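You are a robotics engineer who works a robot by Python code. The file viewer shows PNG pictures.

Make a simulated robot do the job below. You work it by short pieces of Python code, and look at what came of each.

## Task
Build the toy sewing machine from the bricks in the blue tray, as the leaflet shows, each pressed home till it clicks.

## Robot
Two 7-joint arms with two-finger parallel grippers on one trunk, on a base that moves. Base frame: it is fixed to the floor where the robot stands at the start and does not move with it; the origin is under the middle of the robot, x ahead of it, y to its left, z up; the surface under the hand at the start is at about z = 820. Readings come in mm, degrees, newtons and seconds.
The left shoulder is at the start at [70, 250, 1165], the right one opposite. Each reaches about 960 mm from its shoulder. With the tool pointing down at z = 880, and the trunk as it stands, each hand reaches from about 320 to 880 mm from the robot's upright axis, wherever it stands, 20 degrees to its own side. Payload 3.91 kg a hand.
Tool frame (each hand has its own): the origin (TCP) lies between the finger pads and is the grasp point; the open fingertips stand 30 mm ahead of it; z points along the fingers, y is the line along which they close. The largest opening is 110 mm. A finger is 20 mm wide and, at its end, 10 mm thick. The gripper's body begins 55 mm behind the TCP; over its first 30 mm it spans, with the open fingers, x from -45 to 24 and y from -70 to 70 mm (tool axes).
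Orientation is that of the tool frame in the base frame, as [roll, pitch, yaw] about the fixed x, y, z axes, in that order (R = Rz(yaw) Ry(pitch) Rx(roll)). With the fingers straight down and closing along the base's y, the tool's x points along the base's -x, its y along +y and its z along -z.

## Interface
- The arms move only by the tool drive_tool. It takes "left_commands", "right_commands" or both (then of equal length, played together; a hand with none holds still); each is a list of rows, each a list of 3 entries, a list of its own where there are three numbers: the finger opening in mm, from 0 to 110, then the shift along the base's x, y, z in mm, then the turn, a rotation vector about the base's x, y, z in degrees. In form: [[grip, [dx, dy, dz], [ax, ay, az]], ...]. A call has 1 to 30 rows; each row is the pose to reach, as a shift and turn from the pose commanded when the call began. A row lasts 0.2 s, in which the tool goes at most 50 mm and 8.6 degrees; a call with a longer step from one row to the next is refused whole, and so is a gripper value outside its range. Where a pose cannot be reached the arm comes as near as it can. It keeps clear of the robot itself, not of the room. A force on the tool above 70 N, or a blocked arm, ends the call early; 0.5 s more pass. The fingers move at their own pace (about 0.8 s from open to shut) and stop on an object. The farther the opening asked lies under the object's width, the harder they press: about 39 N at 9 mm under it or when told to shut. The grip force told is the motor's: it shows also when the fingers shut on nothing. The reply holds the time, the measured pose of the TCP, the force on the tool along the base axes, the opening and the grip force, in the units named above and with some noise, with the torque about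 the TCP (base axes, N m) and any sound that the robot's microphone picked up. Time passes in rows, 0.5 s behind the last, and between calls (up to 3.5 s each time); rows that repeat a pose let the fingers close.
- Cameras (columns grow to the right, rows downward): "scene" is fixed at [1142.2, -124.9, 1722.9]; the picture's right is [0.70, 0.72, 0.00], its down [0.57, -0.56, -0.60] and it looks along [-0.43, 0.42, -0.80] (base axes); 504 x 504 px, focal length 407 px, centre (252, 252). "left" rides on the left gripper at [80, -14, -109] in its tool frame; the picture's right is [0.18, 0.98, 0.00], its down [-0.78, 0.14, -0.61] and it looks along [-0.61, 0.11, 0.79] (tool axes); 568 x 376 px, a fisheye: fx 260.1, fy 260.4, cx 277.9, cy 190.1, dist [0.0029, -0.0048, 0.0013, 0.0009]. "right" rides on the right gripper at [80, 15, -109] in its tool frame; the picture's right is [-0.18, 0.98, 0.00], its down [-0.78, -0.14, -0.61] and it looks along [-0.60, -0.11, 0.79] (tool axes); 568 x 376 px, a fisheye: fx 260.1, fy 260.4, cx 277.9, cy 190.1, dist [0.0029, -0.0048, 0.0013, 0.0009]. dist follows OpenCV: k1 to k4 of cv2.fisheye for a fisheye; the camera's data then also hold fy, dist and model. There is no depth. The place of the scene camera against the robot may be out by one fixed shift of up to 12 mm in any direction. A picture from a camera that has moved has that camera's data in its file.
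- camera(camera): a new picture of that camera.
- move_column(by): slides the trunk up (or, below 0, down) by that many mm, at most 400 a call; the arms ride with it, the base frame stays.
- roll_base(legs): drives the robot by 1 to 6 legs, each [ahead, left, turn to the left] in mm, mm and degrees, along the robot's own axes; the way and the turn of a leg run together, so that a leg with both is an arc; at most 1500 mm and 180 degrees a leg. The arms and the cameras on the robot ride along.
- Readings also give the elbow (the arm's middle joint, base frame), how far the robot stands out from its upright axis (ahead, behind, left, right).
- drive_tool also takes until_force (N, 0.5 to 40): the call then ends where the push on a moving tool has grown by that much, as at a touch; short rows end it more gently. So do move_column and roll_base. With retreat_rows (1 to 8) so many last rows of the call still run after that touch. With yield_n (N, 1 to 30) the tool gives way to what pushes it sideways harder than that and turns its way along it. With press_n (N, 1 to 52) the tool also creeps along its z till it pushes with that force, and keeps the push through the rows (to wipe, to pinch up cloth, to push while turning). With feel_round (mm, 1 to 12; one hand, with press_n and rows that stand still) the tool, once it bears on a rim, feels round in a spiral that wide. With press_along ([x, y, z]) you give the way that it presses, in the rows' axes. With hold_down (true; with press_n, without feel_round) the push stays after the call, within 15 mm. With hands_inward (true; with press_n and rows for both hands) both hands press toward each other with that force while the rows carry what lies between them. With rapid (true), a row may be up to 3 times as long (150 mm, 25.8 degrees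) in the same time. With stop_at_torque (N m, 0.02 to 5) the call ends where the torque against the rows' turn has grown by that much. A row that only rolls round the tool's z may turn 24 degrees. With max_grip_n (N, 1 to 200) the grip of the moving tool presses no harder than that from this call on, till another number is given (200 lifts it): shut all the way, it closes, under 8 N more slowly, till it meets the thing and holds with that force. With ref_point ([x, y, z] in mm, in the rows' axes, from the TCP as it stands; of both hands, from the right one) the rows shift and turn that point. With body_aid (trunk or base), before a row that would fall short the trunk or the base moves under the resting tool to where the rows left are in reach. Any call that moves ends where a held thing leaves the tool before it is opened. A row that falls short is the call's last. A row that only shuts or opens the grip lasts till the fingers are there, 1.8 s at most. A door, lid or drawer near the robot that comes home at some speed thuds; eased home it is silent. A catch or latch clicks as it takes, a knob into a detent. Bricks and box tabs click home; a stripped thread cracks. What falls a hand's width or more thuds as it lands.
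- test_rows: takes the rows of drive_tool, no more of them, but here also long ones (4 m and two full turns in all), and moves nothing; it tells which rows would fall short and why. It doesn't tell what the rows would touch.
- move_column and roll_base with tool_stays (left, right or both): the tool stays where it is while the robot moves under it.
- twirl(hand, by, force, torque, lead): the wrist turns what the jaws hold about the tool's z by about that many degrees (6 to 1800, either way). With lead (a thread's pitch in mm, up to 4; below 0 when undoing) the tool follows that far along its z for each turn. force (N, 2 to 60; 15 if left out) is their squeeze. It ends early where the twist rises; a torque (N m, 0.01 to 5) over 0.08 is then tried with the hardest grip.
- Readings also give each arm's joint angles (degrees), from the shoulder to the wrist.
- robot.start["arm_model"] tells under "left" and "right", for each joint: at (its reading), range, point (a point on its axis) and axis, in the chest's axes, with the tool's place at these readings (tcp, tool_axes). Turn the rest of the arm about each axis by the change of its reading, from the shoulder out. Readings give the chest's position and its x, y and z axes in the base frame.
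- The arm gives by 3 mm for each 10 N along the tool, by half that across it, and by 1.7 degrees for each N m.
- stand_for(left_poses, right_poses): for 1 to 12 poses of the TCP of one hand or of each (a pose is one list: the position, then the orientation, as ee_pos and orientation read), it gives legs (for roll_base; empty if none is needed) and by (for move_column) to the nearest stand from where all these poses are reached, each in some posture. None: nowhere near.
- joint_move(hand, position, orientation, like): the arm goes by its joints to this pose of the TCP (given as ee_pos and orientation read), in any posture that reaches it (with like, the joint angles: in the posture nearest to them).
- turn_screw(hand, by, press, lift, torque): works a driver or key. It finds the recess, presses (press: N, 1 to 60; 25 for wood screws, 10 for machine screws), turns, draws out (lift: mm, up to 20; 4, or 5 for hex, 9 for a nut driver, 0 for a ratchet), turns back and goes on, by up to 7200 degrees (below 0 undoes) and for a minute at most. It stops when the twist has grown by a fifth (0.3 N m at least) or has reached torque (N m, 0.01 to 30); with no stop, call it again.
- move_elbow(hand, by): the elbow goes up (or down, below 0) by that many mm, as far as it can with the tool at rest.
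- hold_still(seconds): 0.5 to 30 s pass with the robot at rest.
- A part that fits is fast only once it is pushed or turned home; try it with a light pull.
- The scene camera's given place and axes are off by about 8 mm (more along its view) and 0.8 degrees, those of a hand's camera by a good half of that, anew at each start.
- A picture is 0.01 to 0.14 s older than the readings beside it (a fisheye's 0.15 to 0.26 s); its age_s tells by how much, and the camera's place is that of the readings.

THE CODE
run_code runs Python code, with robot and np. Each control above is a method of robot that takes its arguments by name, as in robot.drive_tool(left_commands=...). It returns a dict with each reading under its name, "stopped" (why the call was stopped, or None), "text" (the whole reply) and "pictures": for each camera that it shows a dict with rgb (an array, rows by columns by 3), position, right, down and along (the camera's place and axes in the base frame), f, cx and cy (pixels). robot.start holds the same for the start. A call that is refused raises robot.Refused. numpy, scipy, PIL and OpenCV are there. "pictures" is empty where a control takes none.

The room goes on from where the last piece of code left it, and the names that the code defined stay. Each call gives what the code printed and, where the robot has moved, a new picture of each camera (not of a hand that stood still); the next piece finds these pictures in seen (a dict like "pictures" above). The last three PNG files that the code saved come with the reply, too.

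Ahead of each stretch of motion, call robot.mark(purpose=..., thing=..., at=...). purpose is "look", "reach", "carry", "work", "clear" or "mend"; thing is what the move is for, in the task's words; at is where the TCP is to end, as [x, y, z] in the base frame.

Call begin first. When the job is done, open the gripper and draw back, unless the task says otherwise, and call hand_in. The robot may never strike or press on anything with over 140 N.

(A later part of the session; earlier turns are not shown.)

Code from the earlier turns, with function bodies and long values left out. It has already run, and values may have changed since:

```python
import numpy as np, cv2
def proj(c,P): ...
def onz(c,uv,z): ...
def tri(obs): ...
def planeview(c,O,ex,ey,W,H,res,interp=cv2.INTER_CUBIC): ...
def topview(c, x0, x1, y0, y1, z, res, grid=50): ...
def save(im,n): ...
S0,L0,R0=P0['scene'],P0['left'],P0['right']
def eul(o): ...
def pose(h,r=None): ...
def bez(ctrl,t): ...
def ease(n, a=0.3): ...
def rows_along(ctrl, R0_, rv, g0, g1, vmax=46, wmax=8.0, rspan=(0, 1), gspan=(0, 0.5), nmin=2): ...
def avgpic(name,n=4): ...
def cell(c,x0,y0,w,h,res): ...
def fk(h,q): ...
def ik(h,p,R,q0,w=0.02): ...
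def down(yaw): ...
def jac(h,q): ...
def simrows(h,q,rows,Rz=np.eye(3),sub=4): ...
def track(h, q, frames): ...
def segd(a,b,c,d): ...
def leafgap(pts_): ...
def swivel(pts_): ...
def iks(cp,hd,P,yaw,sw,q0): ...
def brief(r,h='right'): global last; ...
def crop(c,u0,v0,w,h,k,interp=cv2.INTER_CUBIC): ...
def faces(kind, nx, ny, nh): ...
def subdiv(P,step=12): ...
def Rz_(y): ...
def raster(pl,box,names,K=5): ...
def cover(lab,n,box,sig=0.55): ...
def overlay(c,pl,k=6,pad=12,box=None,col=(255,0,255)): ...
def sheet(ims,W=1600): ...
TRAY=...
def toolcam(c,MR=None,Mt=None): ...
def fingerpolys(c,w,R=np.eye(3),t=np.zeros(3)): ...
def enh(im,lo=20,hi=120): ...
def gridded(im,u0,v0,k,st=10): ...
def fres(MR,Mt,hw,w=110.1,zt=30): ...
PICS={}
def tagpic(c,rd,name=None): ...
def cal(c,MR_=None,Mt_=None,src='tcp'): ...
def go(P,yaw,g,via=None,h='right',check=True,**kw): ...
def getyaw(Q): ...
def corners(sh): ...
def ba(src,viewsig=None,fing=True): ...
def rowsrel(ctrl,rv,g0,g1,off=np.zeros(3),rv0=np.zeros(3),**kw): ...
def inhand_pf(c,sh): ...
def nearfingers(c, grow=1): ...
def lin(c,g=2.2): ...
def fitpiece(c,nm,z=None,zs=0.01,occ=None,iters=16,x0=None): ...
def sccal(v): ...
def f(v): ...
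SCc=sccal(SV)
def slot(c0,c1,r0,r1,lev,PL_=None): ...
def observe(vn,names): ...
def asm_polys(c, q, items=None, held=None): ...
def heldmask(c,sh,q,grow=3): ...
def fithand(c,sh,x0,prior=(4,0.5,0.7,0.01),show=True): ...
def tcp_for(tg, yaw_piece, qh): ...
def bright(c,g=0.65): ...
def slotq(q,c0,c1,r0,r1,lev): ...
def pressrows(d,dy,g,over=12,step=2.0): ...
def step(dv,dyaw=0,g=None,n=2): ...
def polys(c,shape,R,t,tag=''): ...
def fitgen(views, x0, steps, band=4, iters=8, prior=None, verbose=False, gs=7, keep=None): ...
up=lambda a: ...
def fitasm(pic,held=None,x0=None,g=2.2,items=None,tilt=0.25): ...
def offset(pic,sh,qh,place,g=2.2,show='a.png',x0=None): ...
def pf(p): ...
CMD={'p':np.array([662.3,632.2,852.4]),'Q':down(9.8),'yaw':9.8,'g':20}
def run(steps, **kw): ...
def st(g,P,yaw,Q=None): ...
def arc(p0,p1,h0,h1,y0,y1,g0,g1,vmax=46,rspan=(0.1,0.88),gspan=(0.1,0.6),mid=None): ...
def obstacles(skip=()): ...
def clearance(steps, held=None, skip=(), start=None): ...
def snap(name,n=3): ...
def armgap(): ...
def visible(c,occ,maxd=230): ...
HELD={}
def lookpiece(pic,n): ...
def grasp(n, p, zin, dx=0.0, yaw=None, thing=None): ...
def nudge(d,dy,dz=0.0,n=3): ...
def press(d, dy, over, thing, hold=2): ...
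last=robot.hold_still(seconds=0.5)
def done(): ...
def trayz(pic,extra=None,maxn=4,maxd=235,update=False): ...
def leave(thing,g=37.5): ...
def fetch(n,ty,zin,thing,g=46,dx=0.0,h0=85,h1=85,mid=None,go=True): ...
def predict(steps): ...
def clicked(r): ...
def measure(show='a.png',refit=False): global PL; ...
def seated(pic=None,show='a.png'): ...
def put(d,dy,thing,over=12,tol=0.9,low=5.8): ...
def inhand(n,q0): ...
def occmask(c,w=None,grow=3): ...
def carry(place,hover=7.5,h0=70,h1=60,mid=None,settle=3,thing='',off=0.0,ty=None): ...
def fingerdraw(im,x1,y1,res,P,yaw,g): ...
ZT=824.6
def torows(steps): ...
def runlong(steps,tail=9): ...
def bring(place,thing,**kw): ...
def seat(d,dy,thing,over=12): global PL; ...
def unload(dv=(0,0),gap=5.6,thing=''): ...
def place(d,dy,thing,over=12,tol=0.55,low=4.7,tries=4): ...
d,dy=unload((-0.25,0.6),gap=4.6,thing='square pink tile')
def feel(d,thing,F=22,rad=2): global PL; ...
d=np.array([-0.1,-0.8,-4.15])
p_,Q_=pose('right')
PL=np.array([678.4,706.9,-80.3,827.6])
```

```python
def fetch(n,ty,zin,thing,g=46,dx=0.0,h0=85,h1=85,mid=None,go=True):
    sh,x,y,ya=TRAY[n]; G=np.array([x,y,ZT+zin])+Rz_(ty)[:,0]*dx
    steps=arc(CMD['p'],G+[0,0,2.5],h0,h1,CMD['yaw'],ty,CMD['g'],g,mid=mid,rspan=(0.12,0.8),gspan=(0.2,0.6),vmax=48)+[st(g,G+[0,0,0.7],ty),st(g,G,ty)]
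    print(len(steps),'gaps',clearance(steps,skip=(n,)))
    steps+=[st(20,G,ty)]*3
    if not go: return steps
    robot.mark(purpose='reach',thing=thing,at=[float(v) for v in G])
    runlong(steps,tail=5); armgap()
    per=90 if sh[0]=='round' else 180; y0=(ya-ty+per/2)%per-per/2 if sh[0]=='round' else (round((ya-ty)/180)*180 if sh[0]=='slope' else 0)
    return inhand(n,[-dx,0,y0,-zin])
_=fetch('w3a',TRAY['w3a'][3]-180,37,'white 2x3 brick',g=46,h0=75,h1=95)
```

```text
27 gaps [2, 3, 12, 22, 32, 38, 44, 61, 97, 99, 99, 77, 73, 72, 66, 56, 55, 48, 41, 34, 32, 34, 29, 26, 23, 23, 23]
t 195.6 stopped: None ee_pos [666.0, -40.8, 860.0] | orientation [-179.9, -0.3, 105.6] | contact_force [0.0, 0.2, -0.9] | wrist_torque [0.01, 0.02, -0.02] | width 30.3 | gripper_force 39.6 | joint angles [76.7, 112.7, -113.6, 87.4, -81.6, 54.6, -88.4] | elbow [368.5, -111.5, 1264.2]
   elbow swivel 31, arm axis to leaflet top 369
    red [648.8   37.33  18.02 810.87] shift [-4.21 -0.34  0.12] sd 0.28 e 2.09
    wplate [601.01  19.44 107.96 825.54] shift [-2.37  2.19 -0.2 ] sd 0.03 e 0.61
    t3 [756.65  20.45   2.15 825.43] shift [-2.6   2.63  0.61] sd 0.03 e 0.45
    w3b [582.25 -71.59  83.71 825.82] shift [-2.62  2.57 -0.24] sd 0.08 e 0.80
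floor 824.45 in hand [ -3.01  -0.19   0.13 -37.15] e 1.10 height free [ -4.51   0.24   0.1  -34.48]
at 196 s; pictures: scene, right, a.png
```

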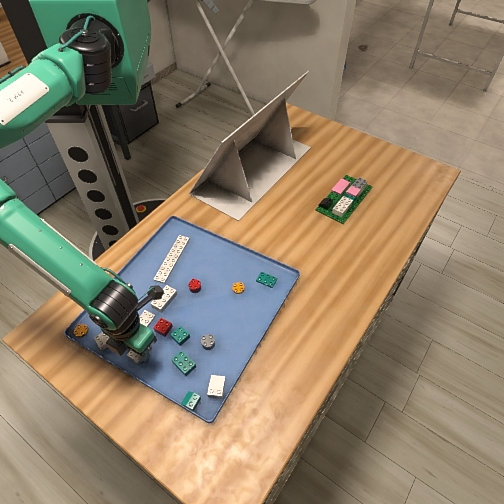

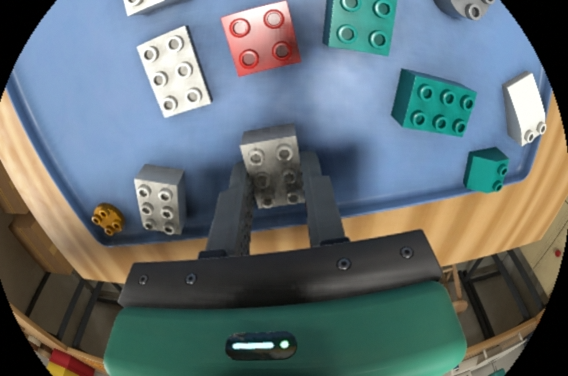

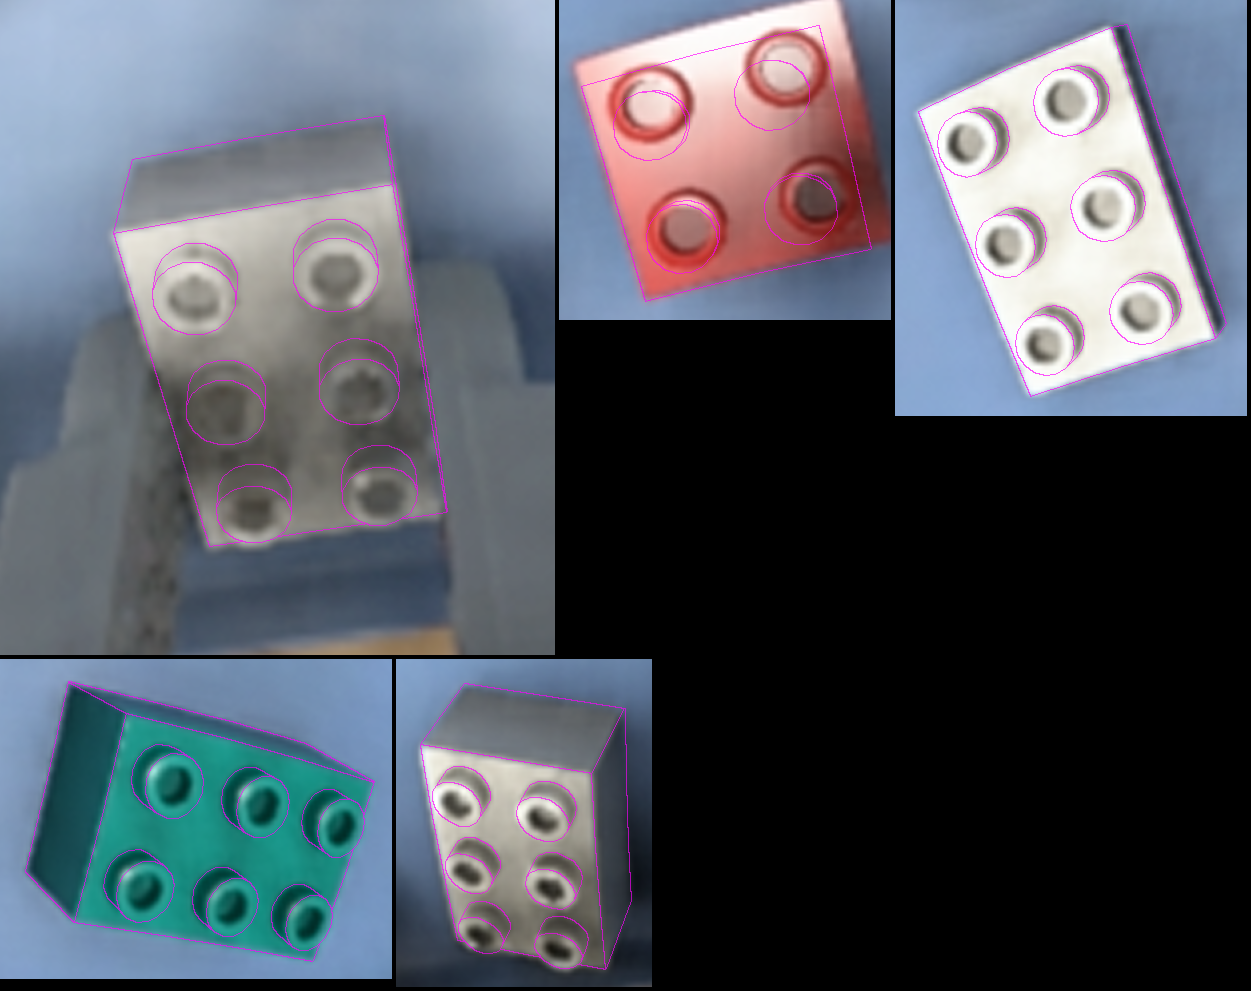

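```python
def trayz(pic,extra=None,maxn=4,maxd=235,update=False):
    c=cal(pic); occ=occmask(c,grow=1)
    if extra is not None: occ=occ|extra
    zs=[];ws=[];ims=[];fits={}
    for n in visible(c,occ,maxd)[:maxn]:
        sh,x,y,ya=TRAY[n]; pf=lambda p:polys(c,sh,Rz_(p[2]),np.array([p[0],p[1],p[3]]))
        p,sd,e=fitgen([(lin(c),pf,occ)],[x,y,ya,ZT+0.5],[.5,.5,1,.5],prior=[9,9,20,3],iters=20); good=abs(p[3]-ZT-0.5)<3 and e<1.4
        print('   ',n,p,'shift',p[:3]-[x,y,ya],'sd %.2f e %.2f'%(sd[3],e),'' if good else 'dropped')
        if good: zs.append(p[3]); ws.append(1/(sd[3]**2+0.15**2)); ims.append(overlay(c,pf(p),k=4,pad=5)); fits[n]=p
    z=np.average(zs,weights=ws) if zs else ZT
    if update:
        for n,p in fits.items():
            sh,x,y,ya=TRAY[n]; top=np.array([p[0],p[1],p[3]+sh[3]*6.4]); v=top-c['position']; top=c['position']+v*(z+sh[3]*6.4-c['position'][2])/v[2]
            if np.hypot(top[0]-x,top[1]-y)<5: TRAY[n]=(sh,(2*x+top[0])/3,(2*y+top[1])/3,p[2])
    return z,ims
pic=PICS['G_w3a']
HELD['q']=fithand(pic,HELD['sh'],[-3.9,0,0.1,-35.6],(4,.5,.7,.01))[0]; print(HELD['q'])
c=cal(pic)
for n in('tslope','wslope'):
    p,e,im=fitpiece(c,n,z=825.55,x0=np.array(TRAY[n][1:])+[-2.5,2.5,0]); print(n,p,TRAY[n][1:]); TRAY[n]=(TRAY[n][0],p[0]+1,p[1]-1,p[2])
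    if n=='tslope': pt=p; imt=overlay(c,polys(c,TRAY[n][0],Rz_(p[2]),np.array([p[0],p[1],p[3]])),k=8,pad=30)
save(np.hstack([crop(c,430,110,100,110,8)[:800],cv2.resize(imt,(800,800))]),'a.png')
save(np.hstack([crop(S0,170,380,50,50,16),topview(SCc,790,890,-80,20,ZT+6,8,grid=20)]),'b.png')
```

```text
[ -3.83   0.06   0.03 -35.6 ]
tslope [832.38 -21.19  18.66 825.54] (np.float64(835.4487367108118), np.float64(-24.01002798731441), np.float64(17.094284086001316))
wslope [847.02  39.85 -50.85 825.55] (np.float64(850.0421144670559), np.float64(37.69783118150844), np.float64(-50.36934319372614))
at 196 s; pictures: a.png, b.png
```

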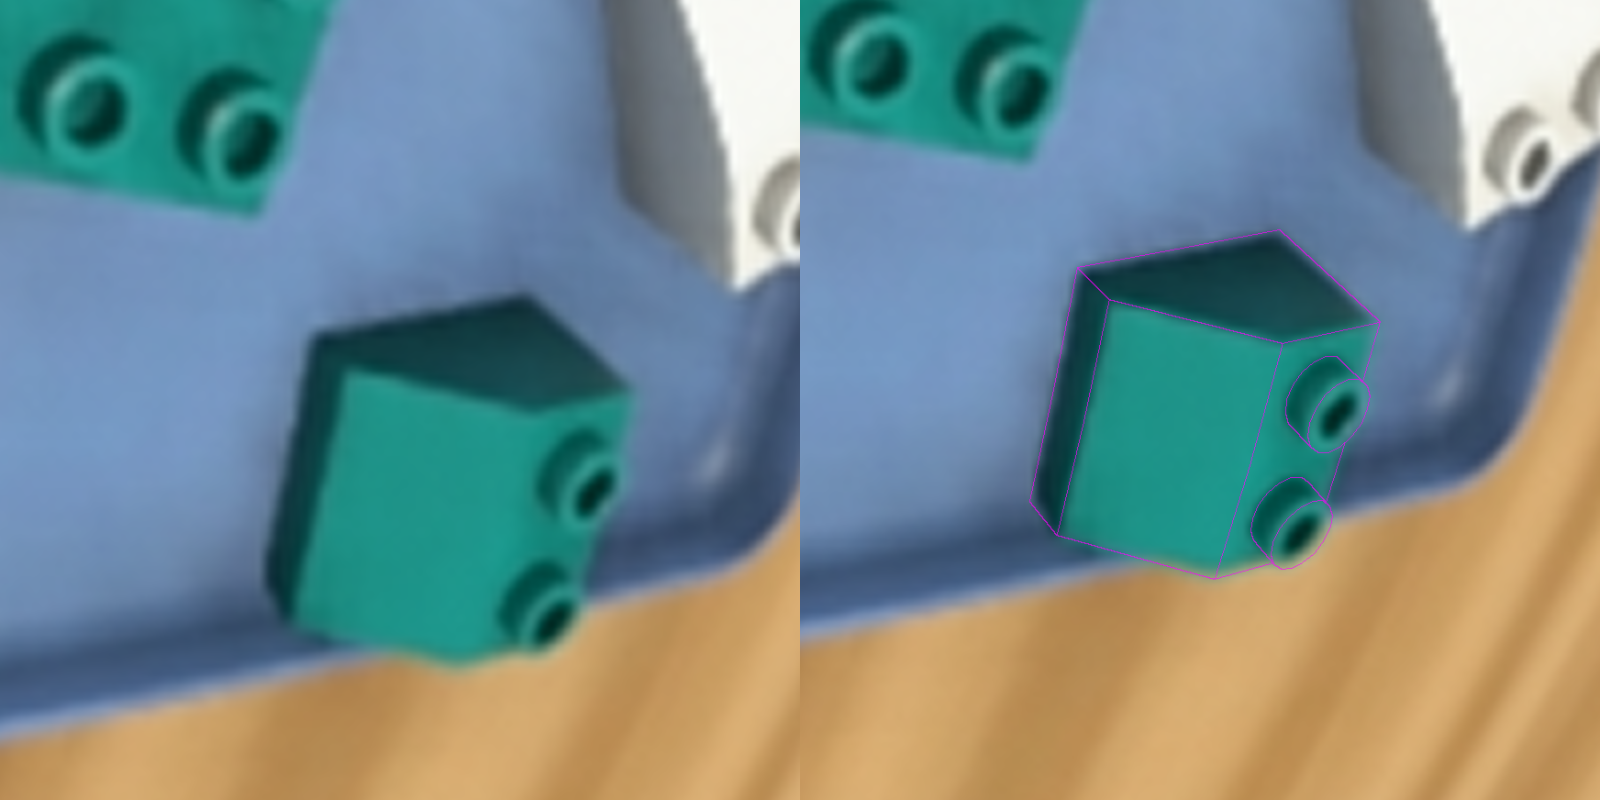

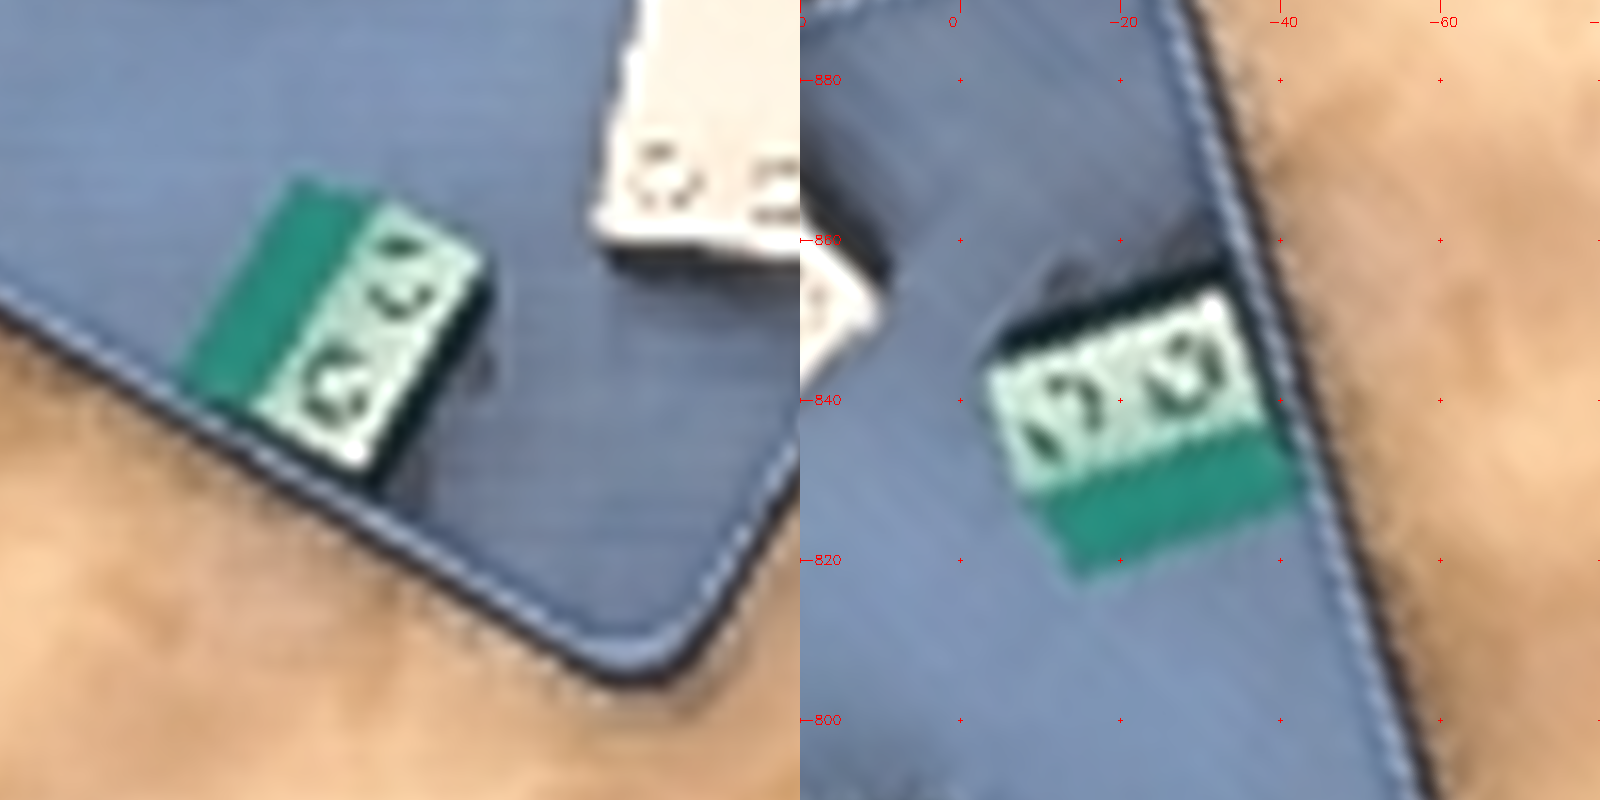

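```python
def press(d,dy,over,thing,hold=2,rad=1.0):
    # last shift, a light touch worked round by a millimetre so that the studs catch, then the press
    p0=CMD['p'].copy(); y=CMD['yaw']+dy; gap=-d[2]; home=p0+d; HELD['home']=home; g=CMD['g']; pts=[]
    z=gap-0.5; pts.append([0,0,z])
    while z>3.4: z=max(z-1.1,3.2); pts.append([0,0,z])
    if rad:
        a0=np.radians(200)
        for k,z in enumerate(np.linspace(2.6,0.6,6)): a=a0+k*np.radians(62); pts.append([rad*np.cos(a),rad*np.sin(a),z])
    while z>-over: z=max(z-(1.1 if z>2.5 else 3.0),-over); pts.append([0,0,z])
    steps=[st(g,home+p,y) for p in pts]; steps+=[steps[-1]]*hold
    robot.mark(purpose='work',thing=thing,at=[float(v) for v in home])
    return run(steps)
d,dy=bring((8,10,1,2,3,0),'white 2x3 brick',h0=85,h1=70,hover=5.8)
```

```text
32 gaps [25, 24, 24, 16, 19, 27, 34, 45, 51, 60, 64, 67, 68, 75, 99, 99, 75, 52, 43, 38, 31, 23, 18, 12, 8, 5, 3, 2, 1, 1, 1, 1]
   predicted: least gap 137, end joints [ 77.  38. -92.  64. -95.  77. -27.] swivel 3 elbow [ 578.  313. 1165.]
t 201.2 stopped: None ee_pos [702.8, 650.7, 905.9] | orientation [179.8, -0.3, 99.8] | contact_force [0.4, 0.5, -0.2] | wrist_torque [-0.02, -0.03, 0.0] | width 30.3 | gripper_force 38.8 | joint angles [78.8, 39.8, -92.4, 66.8, -94.3, 77.4, -25.8] | elbow [580.8, 304.1, 1172.6]
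t 203.1 stopped: None ee_pos [703.5, 649.2, 886.8] | orientation [179.8, -0.3, 99.8] | contact_force [-0.2, -0.3, 0.1] | wrist_torque [-0.01, 0.0, -0.01] | width 30.3 | gripper_force 38.8 | joint angles [77.3, 39.4, -92.6, 65.8, -94.8, 75.9, -26.3] | elbow [582.4, 305.4, 1166.9]
   elbow swivel 4, arm axis to leaflet top 142
in hand [ -3.83   0.06   0.03 -35.6 ] refit [ -3.25   0.09   0.07 -35.6 ]
plate [678.75 707.49 -80.27 828.35   0.17  -0.2 ] e 0.54 | to go [ 0.22  0.45 -4.82] (fwd -0.41 left 0.29) turn -0.10
at 203 s; pictures: scene, right, a.png
```

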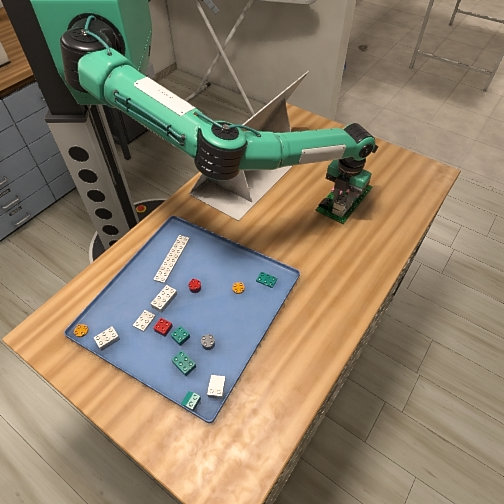

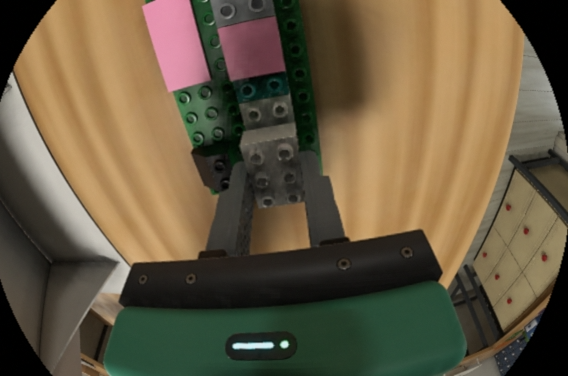

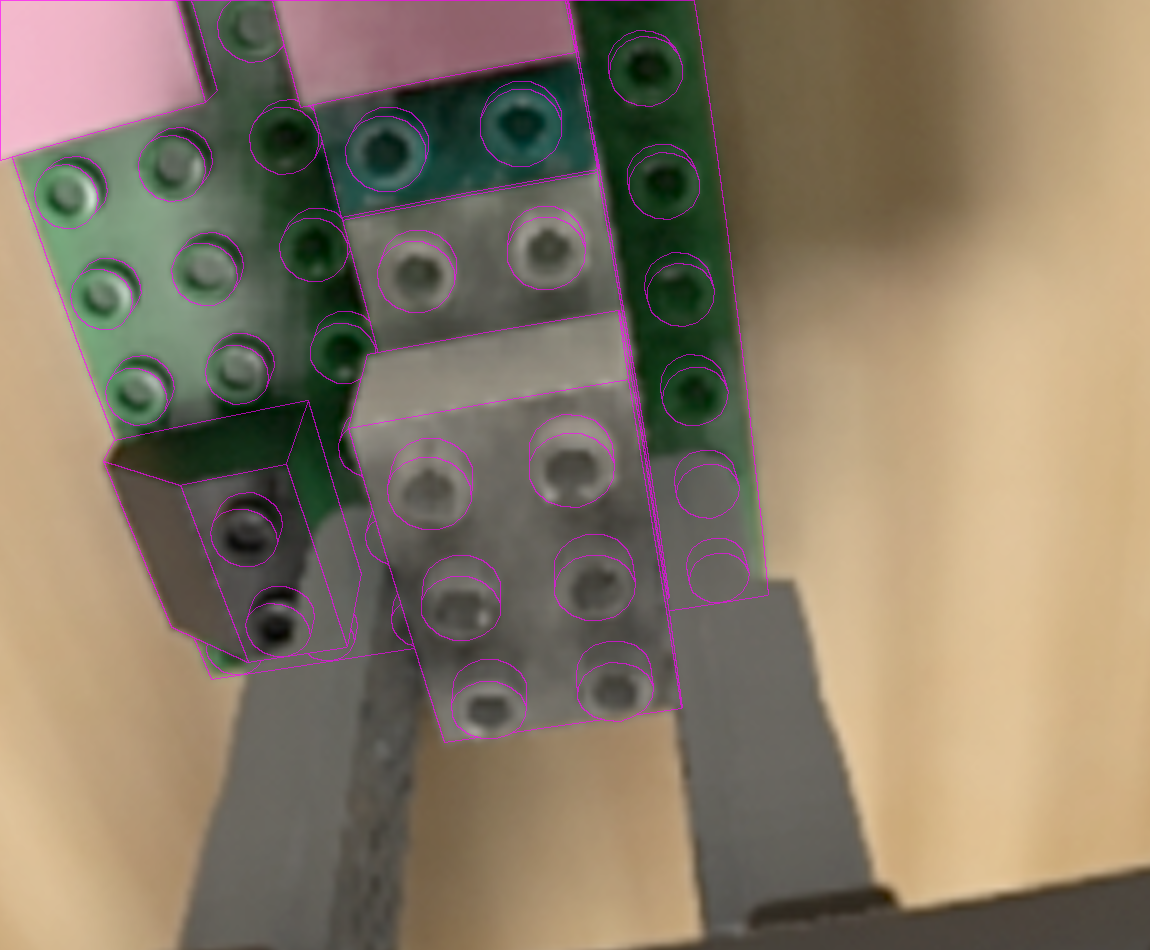

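```python
def seat(d,dy,thing,over=12,rad=None):
    global PL
    if rad is None: rad=0 if np.hypot(*d[:2])<0.45 and -d[2]<5.6 else 1.0
    r=press(d*[0.8,0.8,1] if rad else d*[0,0,1],dy*0.85 if abs(dy)>0.35 else 0,over,thing,rad=rad); ok=clicked(r); q,d2,dy2=seated(); print('CLICK' if ok else 'NO CLICK')
    if ok: PL=np.r_[q[:3],827.7]
    HELD['res']=d2
    return ok
ok=seat(d,dy,'white 2x3 brick')
```

```text
t 205.2 stopped: None ee_pos [703.6, 650.5, 881.5] | orientation [179.8, -0.4, 99.7] | contact_force [-0.9, -5.4, 23.2] | wrist_torque [-0.12, 0.1, -0.02] | width 30.3 | gripper_force 39.1 | joint angles [76.6, 38.7, -92.4, 64.2, -94.7, 75.4, -27.0] | elbow [580.9, 314.3, 1163.5]
   >> heard: click
plate [678.27 706.9  -80.34 828.53   0.09  -0.19] e 0.53 | to go [-0.28 -0.23  0.14] (fwd 0.18 left -0.32) turn -0.07
CLICK
at 205 s; pictures: scene, right, a.png
```

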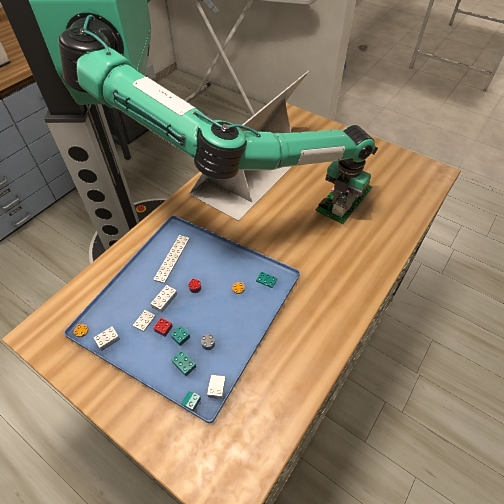

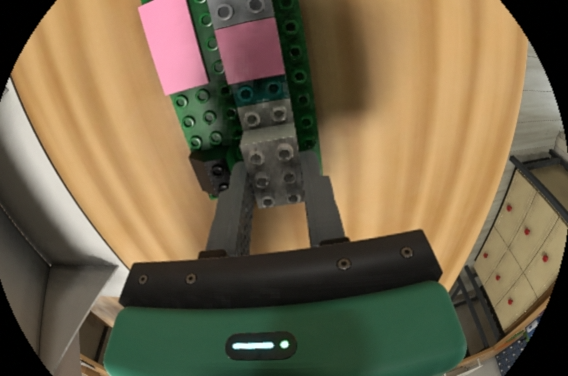

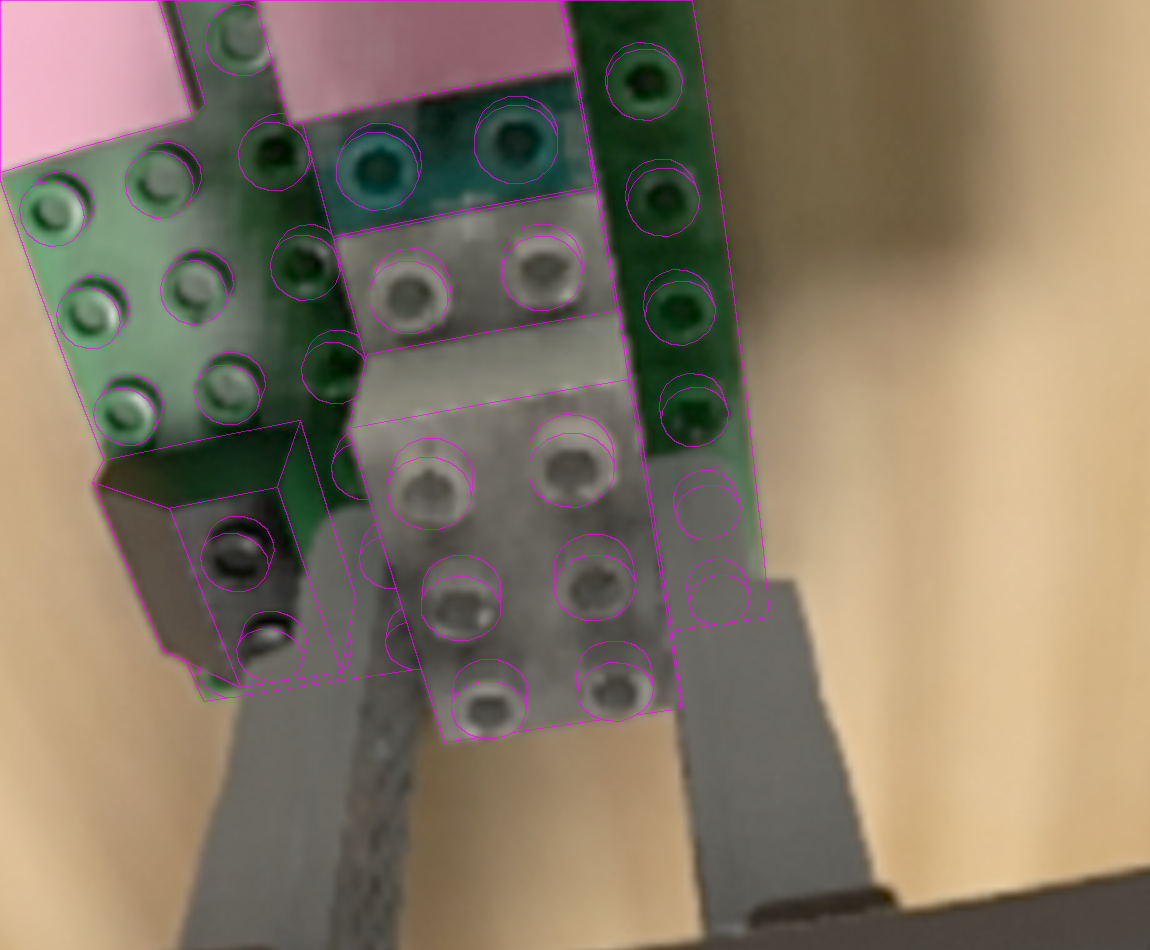

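```python
ZT=825.0
leave('white 2x3 brick')
_=fetch('w3b',TRAY['w3b'][3]-180,36.5,'white 2x3 brick',g=46,h0=75,h1=100,mid=[700,300,950])
```

```text
t 206.4 stopped: None ee_pos [704.8, 649.8, 881.4] | orientation [179.8, -0.4, 99.7] | contact_force [-0.3, 0.1, -0.2] | wrist_torque [0.0, 0.0, 0.0] | width 37.7 | gripper_force 0.2 | joint angles [76.9, 39.2, -92.5, 65.2, -94.9, 75.6, -26.5] | elbow [583.1, 312.7, 1164.1]
built: ['black', 'pink4', 'w4a', 't2a', 'w4c', 'gplate', 'pink2', 'w3a']
26 gaps [2, 2, 2, 13, 24, 48, 82, 99, 99, 87, 81, 81, 80, 66, 64, 61, 56, 50, 49, 56, 41, 28, 24, 24, 24, 24]
t 213.4 stopped: None ee_pos [582.6, -74.5, 860.8] | orientation [179.9, -0.4, 83.9] | contact_force [-0.1, 0.5, 0.6] | wrist_torque [0.0, 0.03, 0.0] | width 30.2 | gripper_force 38.9 | joint angles [79.7, 124.9, -117.5, 97.3, -87.9, 53.5, -67.3] | elbow [290.7, -143.8, 1269.4]
   elbow swivel 30, arm axis to leaflet top 370
floor 825.00 in hand [  0.38  -0.52   0.36 -36.5 ] e 1.35 height free [ 16.12  -0.51   1.14 -53.97]
at 213 s; pictures: scene, right, a.png
```

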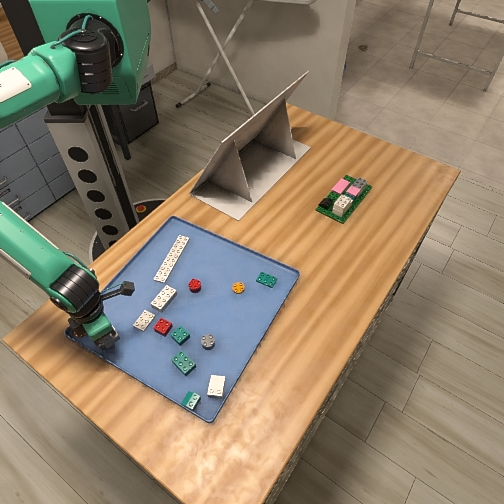

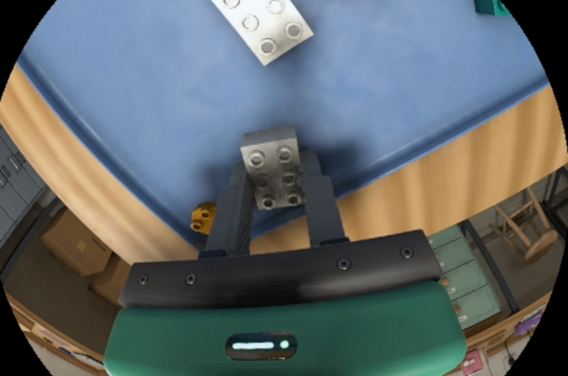

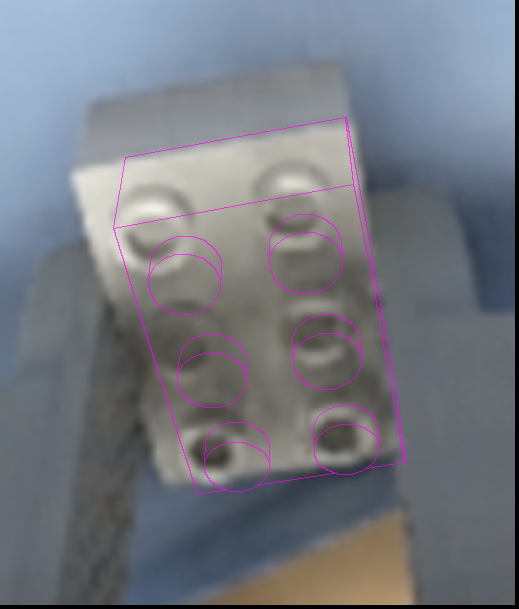

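```python
def fithand_ms(pic,sh,q0):
    pr=(4,.5,8 if sh[0]=='round' else .7,0.01); best=None
    for dx in(-4,-2,0,2,4):
        q,e=fithand(pic,sh,np.array(q0,float)+[dx,0,0,0],pr)
        if best is None or e<best[1]: best=(q,e)
    qf,ef=fithand(pic,sh,best[0]*[1,0,1,1],pr[:3]+(1.5,)); return best[0],best[1],qf
def inhand(n,q0,pic=None):
    sh=TRAY[n][0]; pic=pic or snap('G_'+n); q0=np.array(q0,float); HELD.clear(); HELD.update(n=n,sh=sh)
    z,ims=trayz(pic,extra=heldmask(pic,sh,q0,grow=8),update=True); q0[3]=z-CMD['p'][2]
    qh_,e,qf=fithand_ms(pic,sh,q0)
    print('floor %.2f in hand'%z,qh_,'e %.2f'%e,'height free',qf); w=0.45 if ims else 0.7
    if abs(qf[3]-qh_[3])>3: w=0; print('free fit ignored')
    HELD['q']=qh_*(1-w)+qf*w
    save(sheet([overlay(bright(pic),inhand_pf(pic,sh)(HELD['q']),k=5,pad=22)]+ims),'a.png'); return pic
pic=PICS['G_w3b']; c=cal(pic); print(fitpiece(c,'wplate',z=825,zs=3)[:2],TRAY['wplate'])
_=inhand('w3b',[0,0,0,-36.5],pic); print(HELD['q'])
```

```text
(array([602.91,  19.39, 108.03, 825.25]), np.float64(0.7917971666454605)) (('box', 3, 2, 1), np.float64(601.512160282122), np.float64(18.544327780704794), np.float64(107.96451959149918))
floor 825.00 in hand [ -1.97  -0.21   0.37 -36.5 ] e 1.16 height free [ -3.02   0.04   0.42 -34.96]
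[ -2.7   -0.03   0.4  -35.42]
at 213 s; pictures: a.png
```

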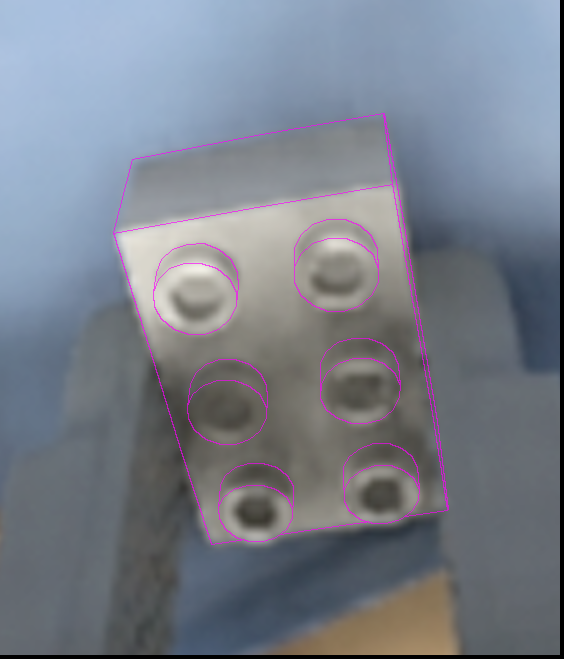

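```python
HELD['q']=np.array([-2.25,-0.1,0.3,-36.1])
d,dy=bring((8,10,1,2,6,0),'white 2x3 brick',h0=100,h1=65,hover=5.6,mid=[700,300,960])
```

```text
34 gaps [28, 29, 33, 36, 38, 45, 45, 51, 57, 62, 65, 71, 83, 86, 86, 99, 99, 97, 66, 48, 43, 38, 31, 23, 18, 12, 8, 5, 3, 2, 1, 1, 1, 1]
   predicted: least gap 143, end joints [ 78.  38. -91.  65. -95.  79. -26.] swivel 2 elbow [ 579.  311. 1173.]
t 219.2 stopped: None ee_pos [702.6, 650.6, 922.7] | orientation [179.5, -0.1, 99.4] | contact_force [-1.2, 0.7, -0.4] | wrist_torque [0.03, -0.01, 0.01] | width 30.2 | gripper_force 39.2 | joint angles [78.9, 40.6, -90.4, 68.3, -95.4, 79.4, -24.7] | elbow [585.2, 304.6, 1181.9]
t 221.1 stopped: None ee_pos [703.9, 653.0, 905.5] | orientation [179.5, -0.1, 99.4] | contact_force [0.5, 0.5, -0.5] | wrist_torque [0.01, -0.02, 0.0] | width 30.2 | gripper_force 39.2 | joint angles [77.6, 39.6, -90.6, 66.4, -95.8, 78.1, -25.4] | elbow [581.5, 306.1, 1174.2]
   elbow swivel 2, arm axis to leaflet top 147
in hand [ -2.25  -0.1    0.3  -36.1 ] refit [ -1.81   0.01   0.24 -36.1 ]
plate [677.71 706.4  -80.2  828.7    0.14  -0.33] e 0.63 | to go [-0.87 -0.34 -4.23] (fwd 0.20 left -0.92) turn 0.10
at 221 s; pictures: scene, right, a.png
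```

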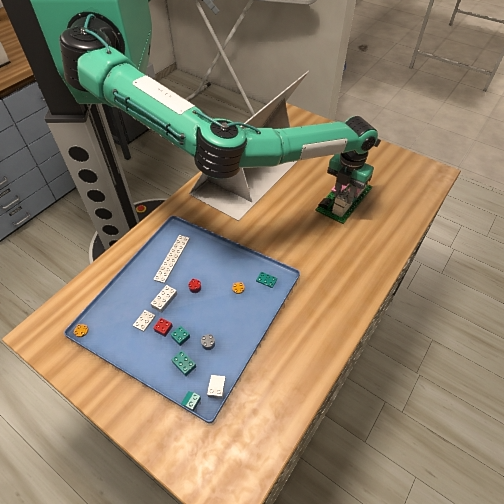

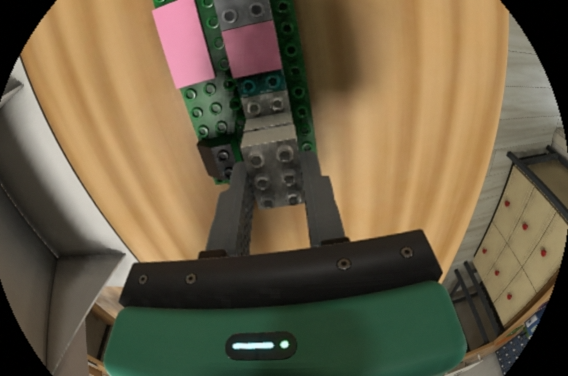

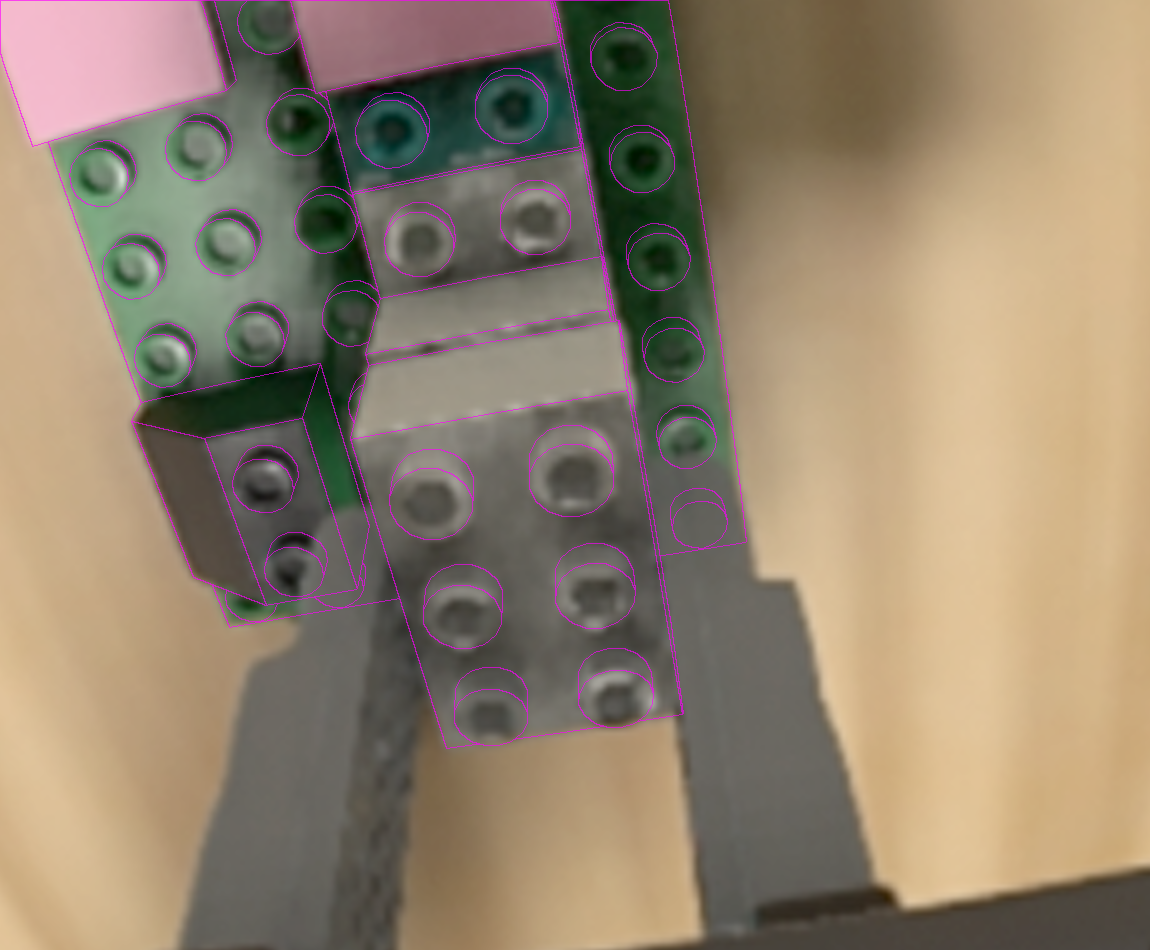

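```python
d=d-Rz_(CMD['yaw'])[:,0]*0.2
ok=seat(d,dy,'white 2x3 brick')
```

```text
t 224.2 stopped: None ee_pos [704.2, 651.8, 901.0] | orientation [179.5, -0.2, 99.3] | contact_force [2.2, -2.4, 18.4] | wrist_torque [-0.05, 0.04, 0.03] | width 30.3 | gripper_force 39.2 | joint angles [77.0, 39.3, -90.5, 65.8, -95.9, 77.6, -25.6] | elbow [581.9, 311.0, 1169.9]
   >> heard: click
plate [678.11 707.02 -80.77 829.58   0.17  -0.33] e 0.62 | to go [-0.31  0.32  0.88] (fwd -0.36 left -0.26) turn -0.37
CLICK
at 224 s; pictures: scene, right, a.png
```

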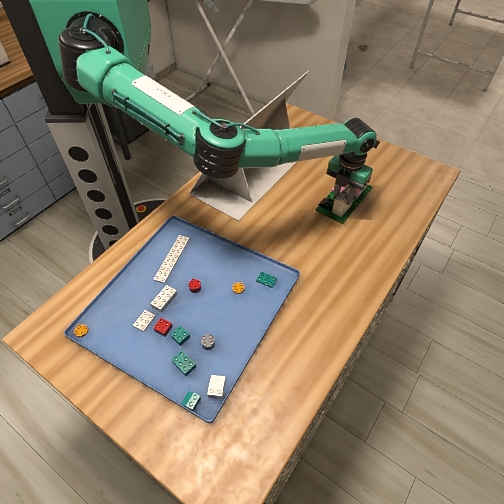

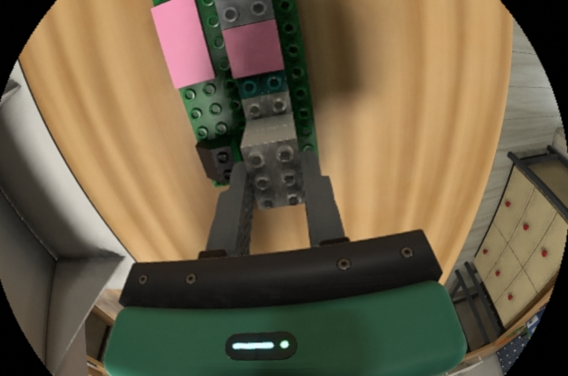

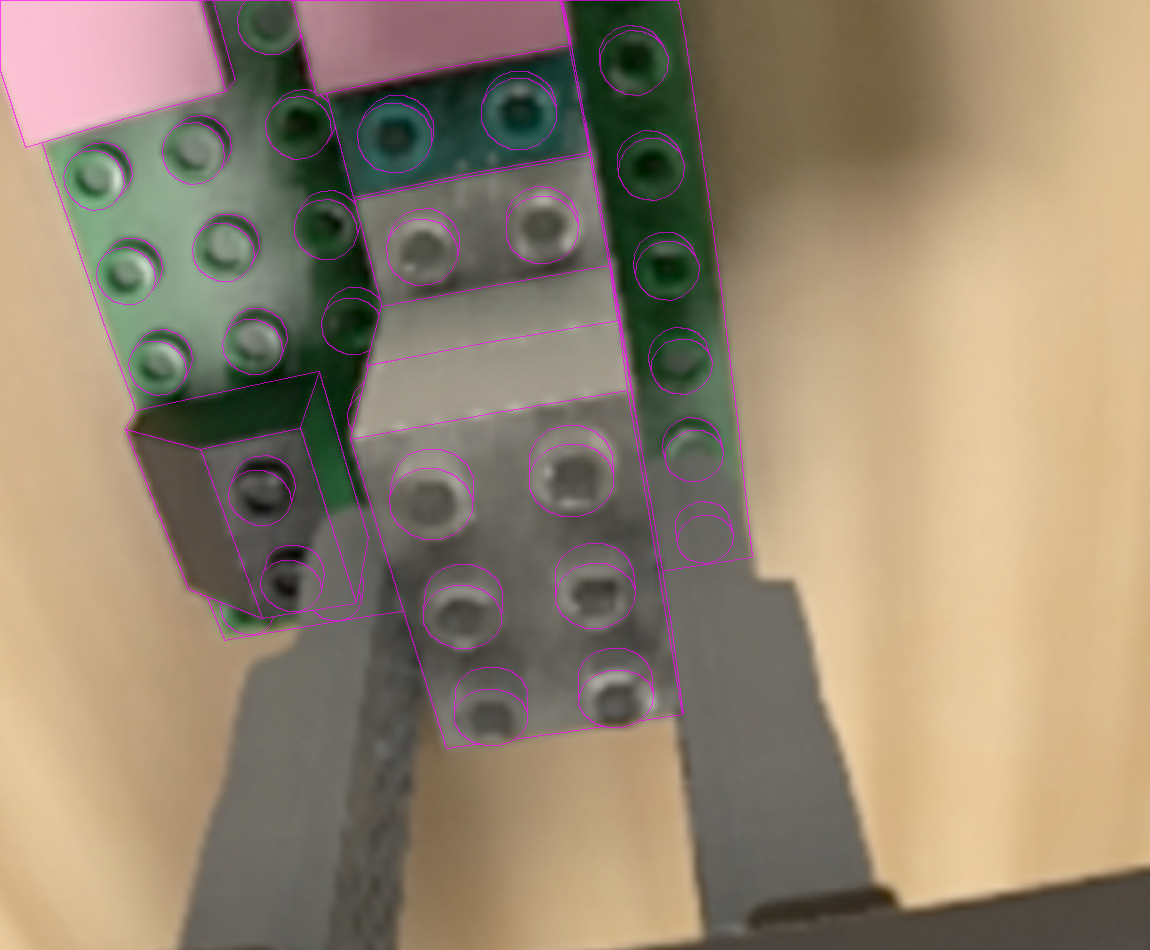

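```python
def inhand(n,q0,pic=None):
    sh=TRAY[n][0]; pic=pic or snap('G_'+n); q0=np.array(q0,float); HELD.clear(); HELD.update(n=n,sh=sh)
    z,ims=trayz(pic,extra=heldmask(pic,sh,q0,grow=8),update=True); q0[3]=z-CMD['p'][2]
    qh_,e,qf=fithand_ms(pic,sh,q0)
    print('floor %.2f in hand'%z,qh_,'e %.2f'%e,'height free',qf); w=0.25 if ims else 0.6
    if abs(qf[3]-qh_[3])>3: w=0; print('free fit ignored')
    HELD['q']=qh_*(1-w)+qf*w
    save(sheet([overlay(bright(pic),inhand_pf(pic,sh)(HELD['q']),k=5,pad=22)]+ims),'a.png'); return pic
leave('white 2x3 brick'); print(TRAY['ground'])
_=fetch('ground',TRAY['ground'][3]-180,36,'grey round brick',g=46,h0=75,h1=100)
```

```text
t 225.4 stopped: None ee_pos [703.8, 651.5, 903.2] | orientation [179.8, -0.2, 99.3] | contact_force [0.6, -0.6, 0.7] | wrist_torque [-0.01, 0.05, 0.01] | width 37.5 | gripper_force 0.0 | joint angles [77.3, 39.5, -90.4, 66.3, -95.8, 78.0, -25.3] | elbow [578.5, 308.6, 1174.3]
built: ['black', 'pink4', 'w4a', 't2a', 'w4c', 'gplate', 'pink2', 'w3a', 'w3b']
(('round', 2, 2, 3), np.float64(759.0209241628079), np.float64(90.3644407904211), np.float64(58.92828140560295))
21 gaps [2, 2, 4, 16, 34, 68, 99, 99, 93, 85, 82, 77, 72, 73, 69, 43, 30, 28, 26, 26, 26]
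t 231.1 stopped: None ee_pos [759.7, 90.6, 859.0] | orientation [180.0, 0.1, 59.0] | contact_force [-1.1, 0.5, 0.3] | wrist_torque [-0.01, 0.02, 0.01] | width 30.0 | gripper_force 38.4 | joint angles [69.8, 95.2, -102.5, 79.8, -81.5, 58.3, -30.7] | elbow [469.3, -41.7, 1241.4]
   elbow swivel 28, arm axis to leaflet top 358
    wslope [848.42  38.29 -49.99 825.7 ] shift [ 0.4  -0.56  0.86] sd 0.03 e 0.40 
    gold1 [694.09 247.83  55.92 827.29] shift [ 0.2   1.03 -0.28] sd 0.07 e 0.76 
floor 826.44 in hand [ -0.65   0.09   0.5  -34.56] e 0.36 height free [  0.54  -0.13   0.61 -36.24]
at 231 s; pictures: scene, right, a.png
```

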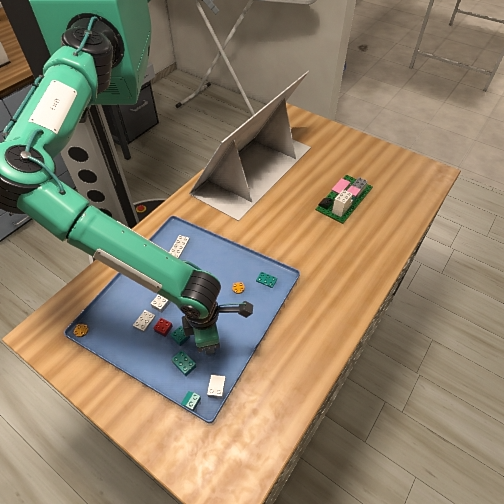

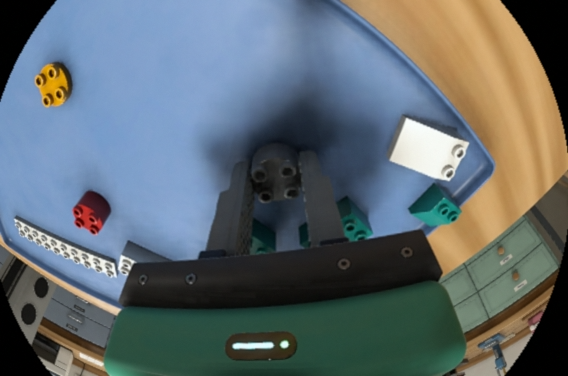

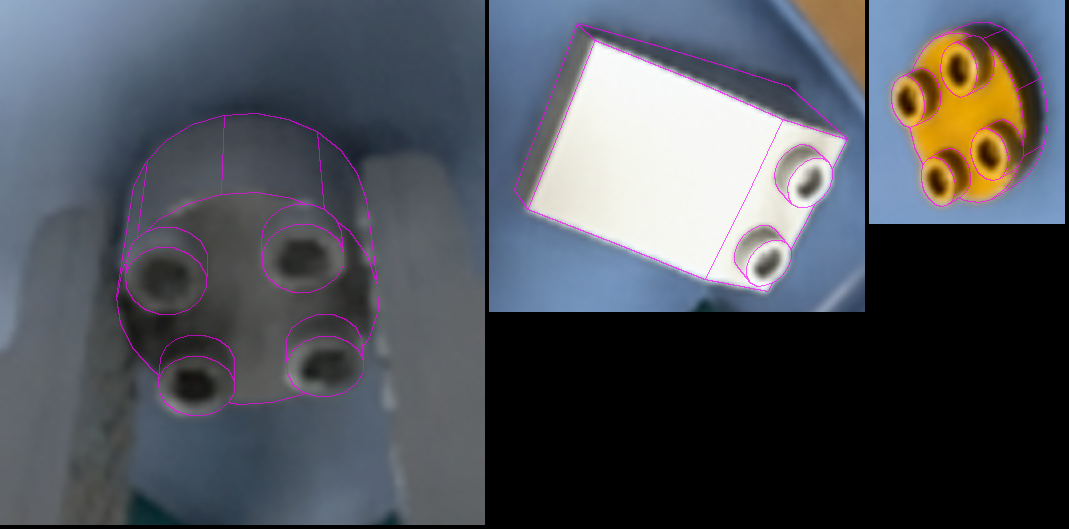

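```python
HELD['q']=np.array([-0.15,0,0.55,-35.3])
steps=carry((1,2,1,2,4,0),thing='grey round brick',h0=100,h1=130,hover=5.6); predict(steps)
```

```text
33 gaps [26, 26, 27, 34, 53, 77, 74, 74, 79, 85, 91, 99, 99, 99, 71, 52, 50, 46, 45, 53, 47, 32, 23, 18, 12, 8, 5, 3, 2, 1, 1, 1, 1]
   predicted: least gap 84, end joints [ 78.  18. -90.  38. -95.  79. -31.] swivel -1 elbow [ 527.  445. 1157.]
at 231 s; pictures: none, as the robot has not moved
```

```python
def nullup(q,dz):
    q=np.array(q,float); z0=fk('right',q)[2][3][2]
    for _ in range(400):
        n=np.linalg.svd(jac('right',q))[2][-1]; s_=np.sign(fk('right',q+n*0.1)[2][3][2]-fk('right',q)[2][3][2]); q=q+s_*n*0.5
        if fk('right',q)[2][3][2]-z0>=dz: break
    return q
cp=np.array(last['chest position']); hd=last['robot x, y, heading'][2]
for dz in(0,10,20,30):
    q=nullup(last['right_joint angles'],dz) if dz else np.array(last['right_joint angles'])
    o=track('right',q,[(cp,hd,s_[1],s_[2].as_matrix()) for s_ in steps]); Q=np.array([a for a,_ in o])
    print(dz,np.round(q),'-> swivel %.0f'%swivel(o[-1][1]),np.round(o[-1][1][3]),'largest joint step',np.abs(np.diff(Q,axis=0)).max(0).round())
S2=robot.camera(camera='scene')['pictures']['scene']
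save(np.hstack([crop(S0,180,60,140,170,5),crop(S2,180,60,140,170,5)]),'a.png')
```

```text
0 [  70.   95. -102.   80.  -82.   58.  -31.] -> swivel -1 [ 527.  445. 1157.] largest joint step [1. 6. 2. 7. 2. 2. 3.]
10 [ 49.  95. -84.  80. -79.  56. -31.] -> swivel -15 [ 520.  443. 1130.] largest joint step [2. 6. 2. 7. 2. 4. 3.]
20 [ 29.  96. -67.  80. -76.  54. -32.] -> swivel -28 [ 510.  446. 1109.] largest joint step [3. 6. 3. 7. 4. 5. 4.]
30 [ 13.  97. -53.  80. -74.  52. -32.] -> swivel -37 [ 502.  450. 1095.] largest joint step [6. 7. 5. 7. 6. 8. 4.]
at 231 s; pictures: a.png
```

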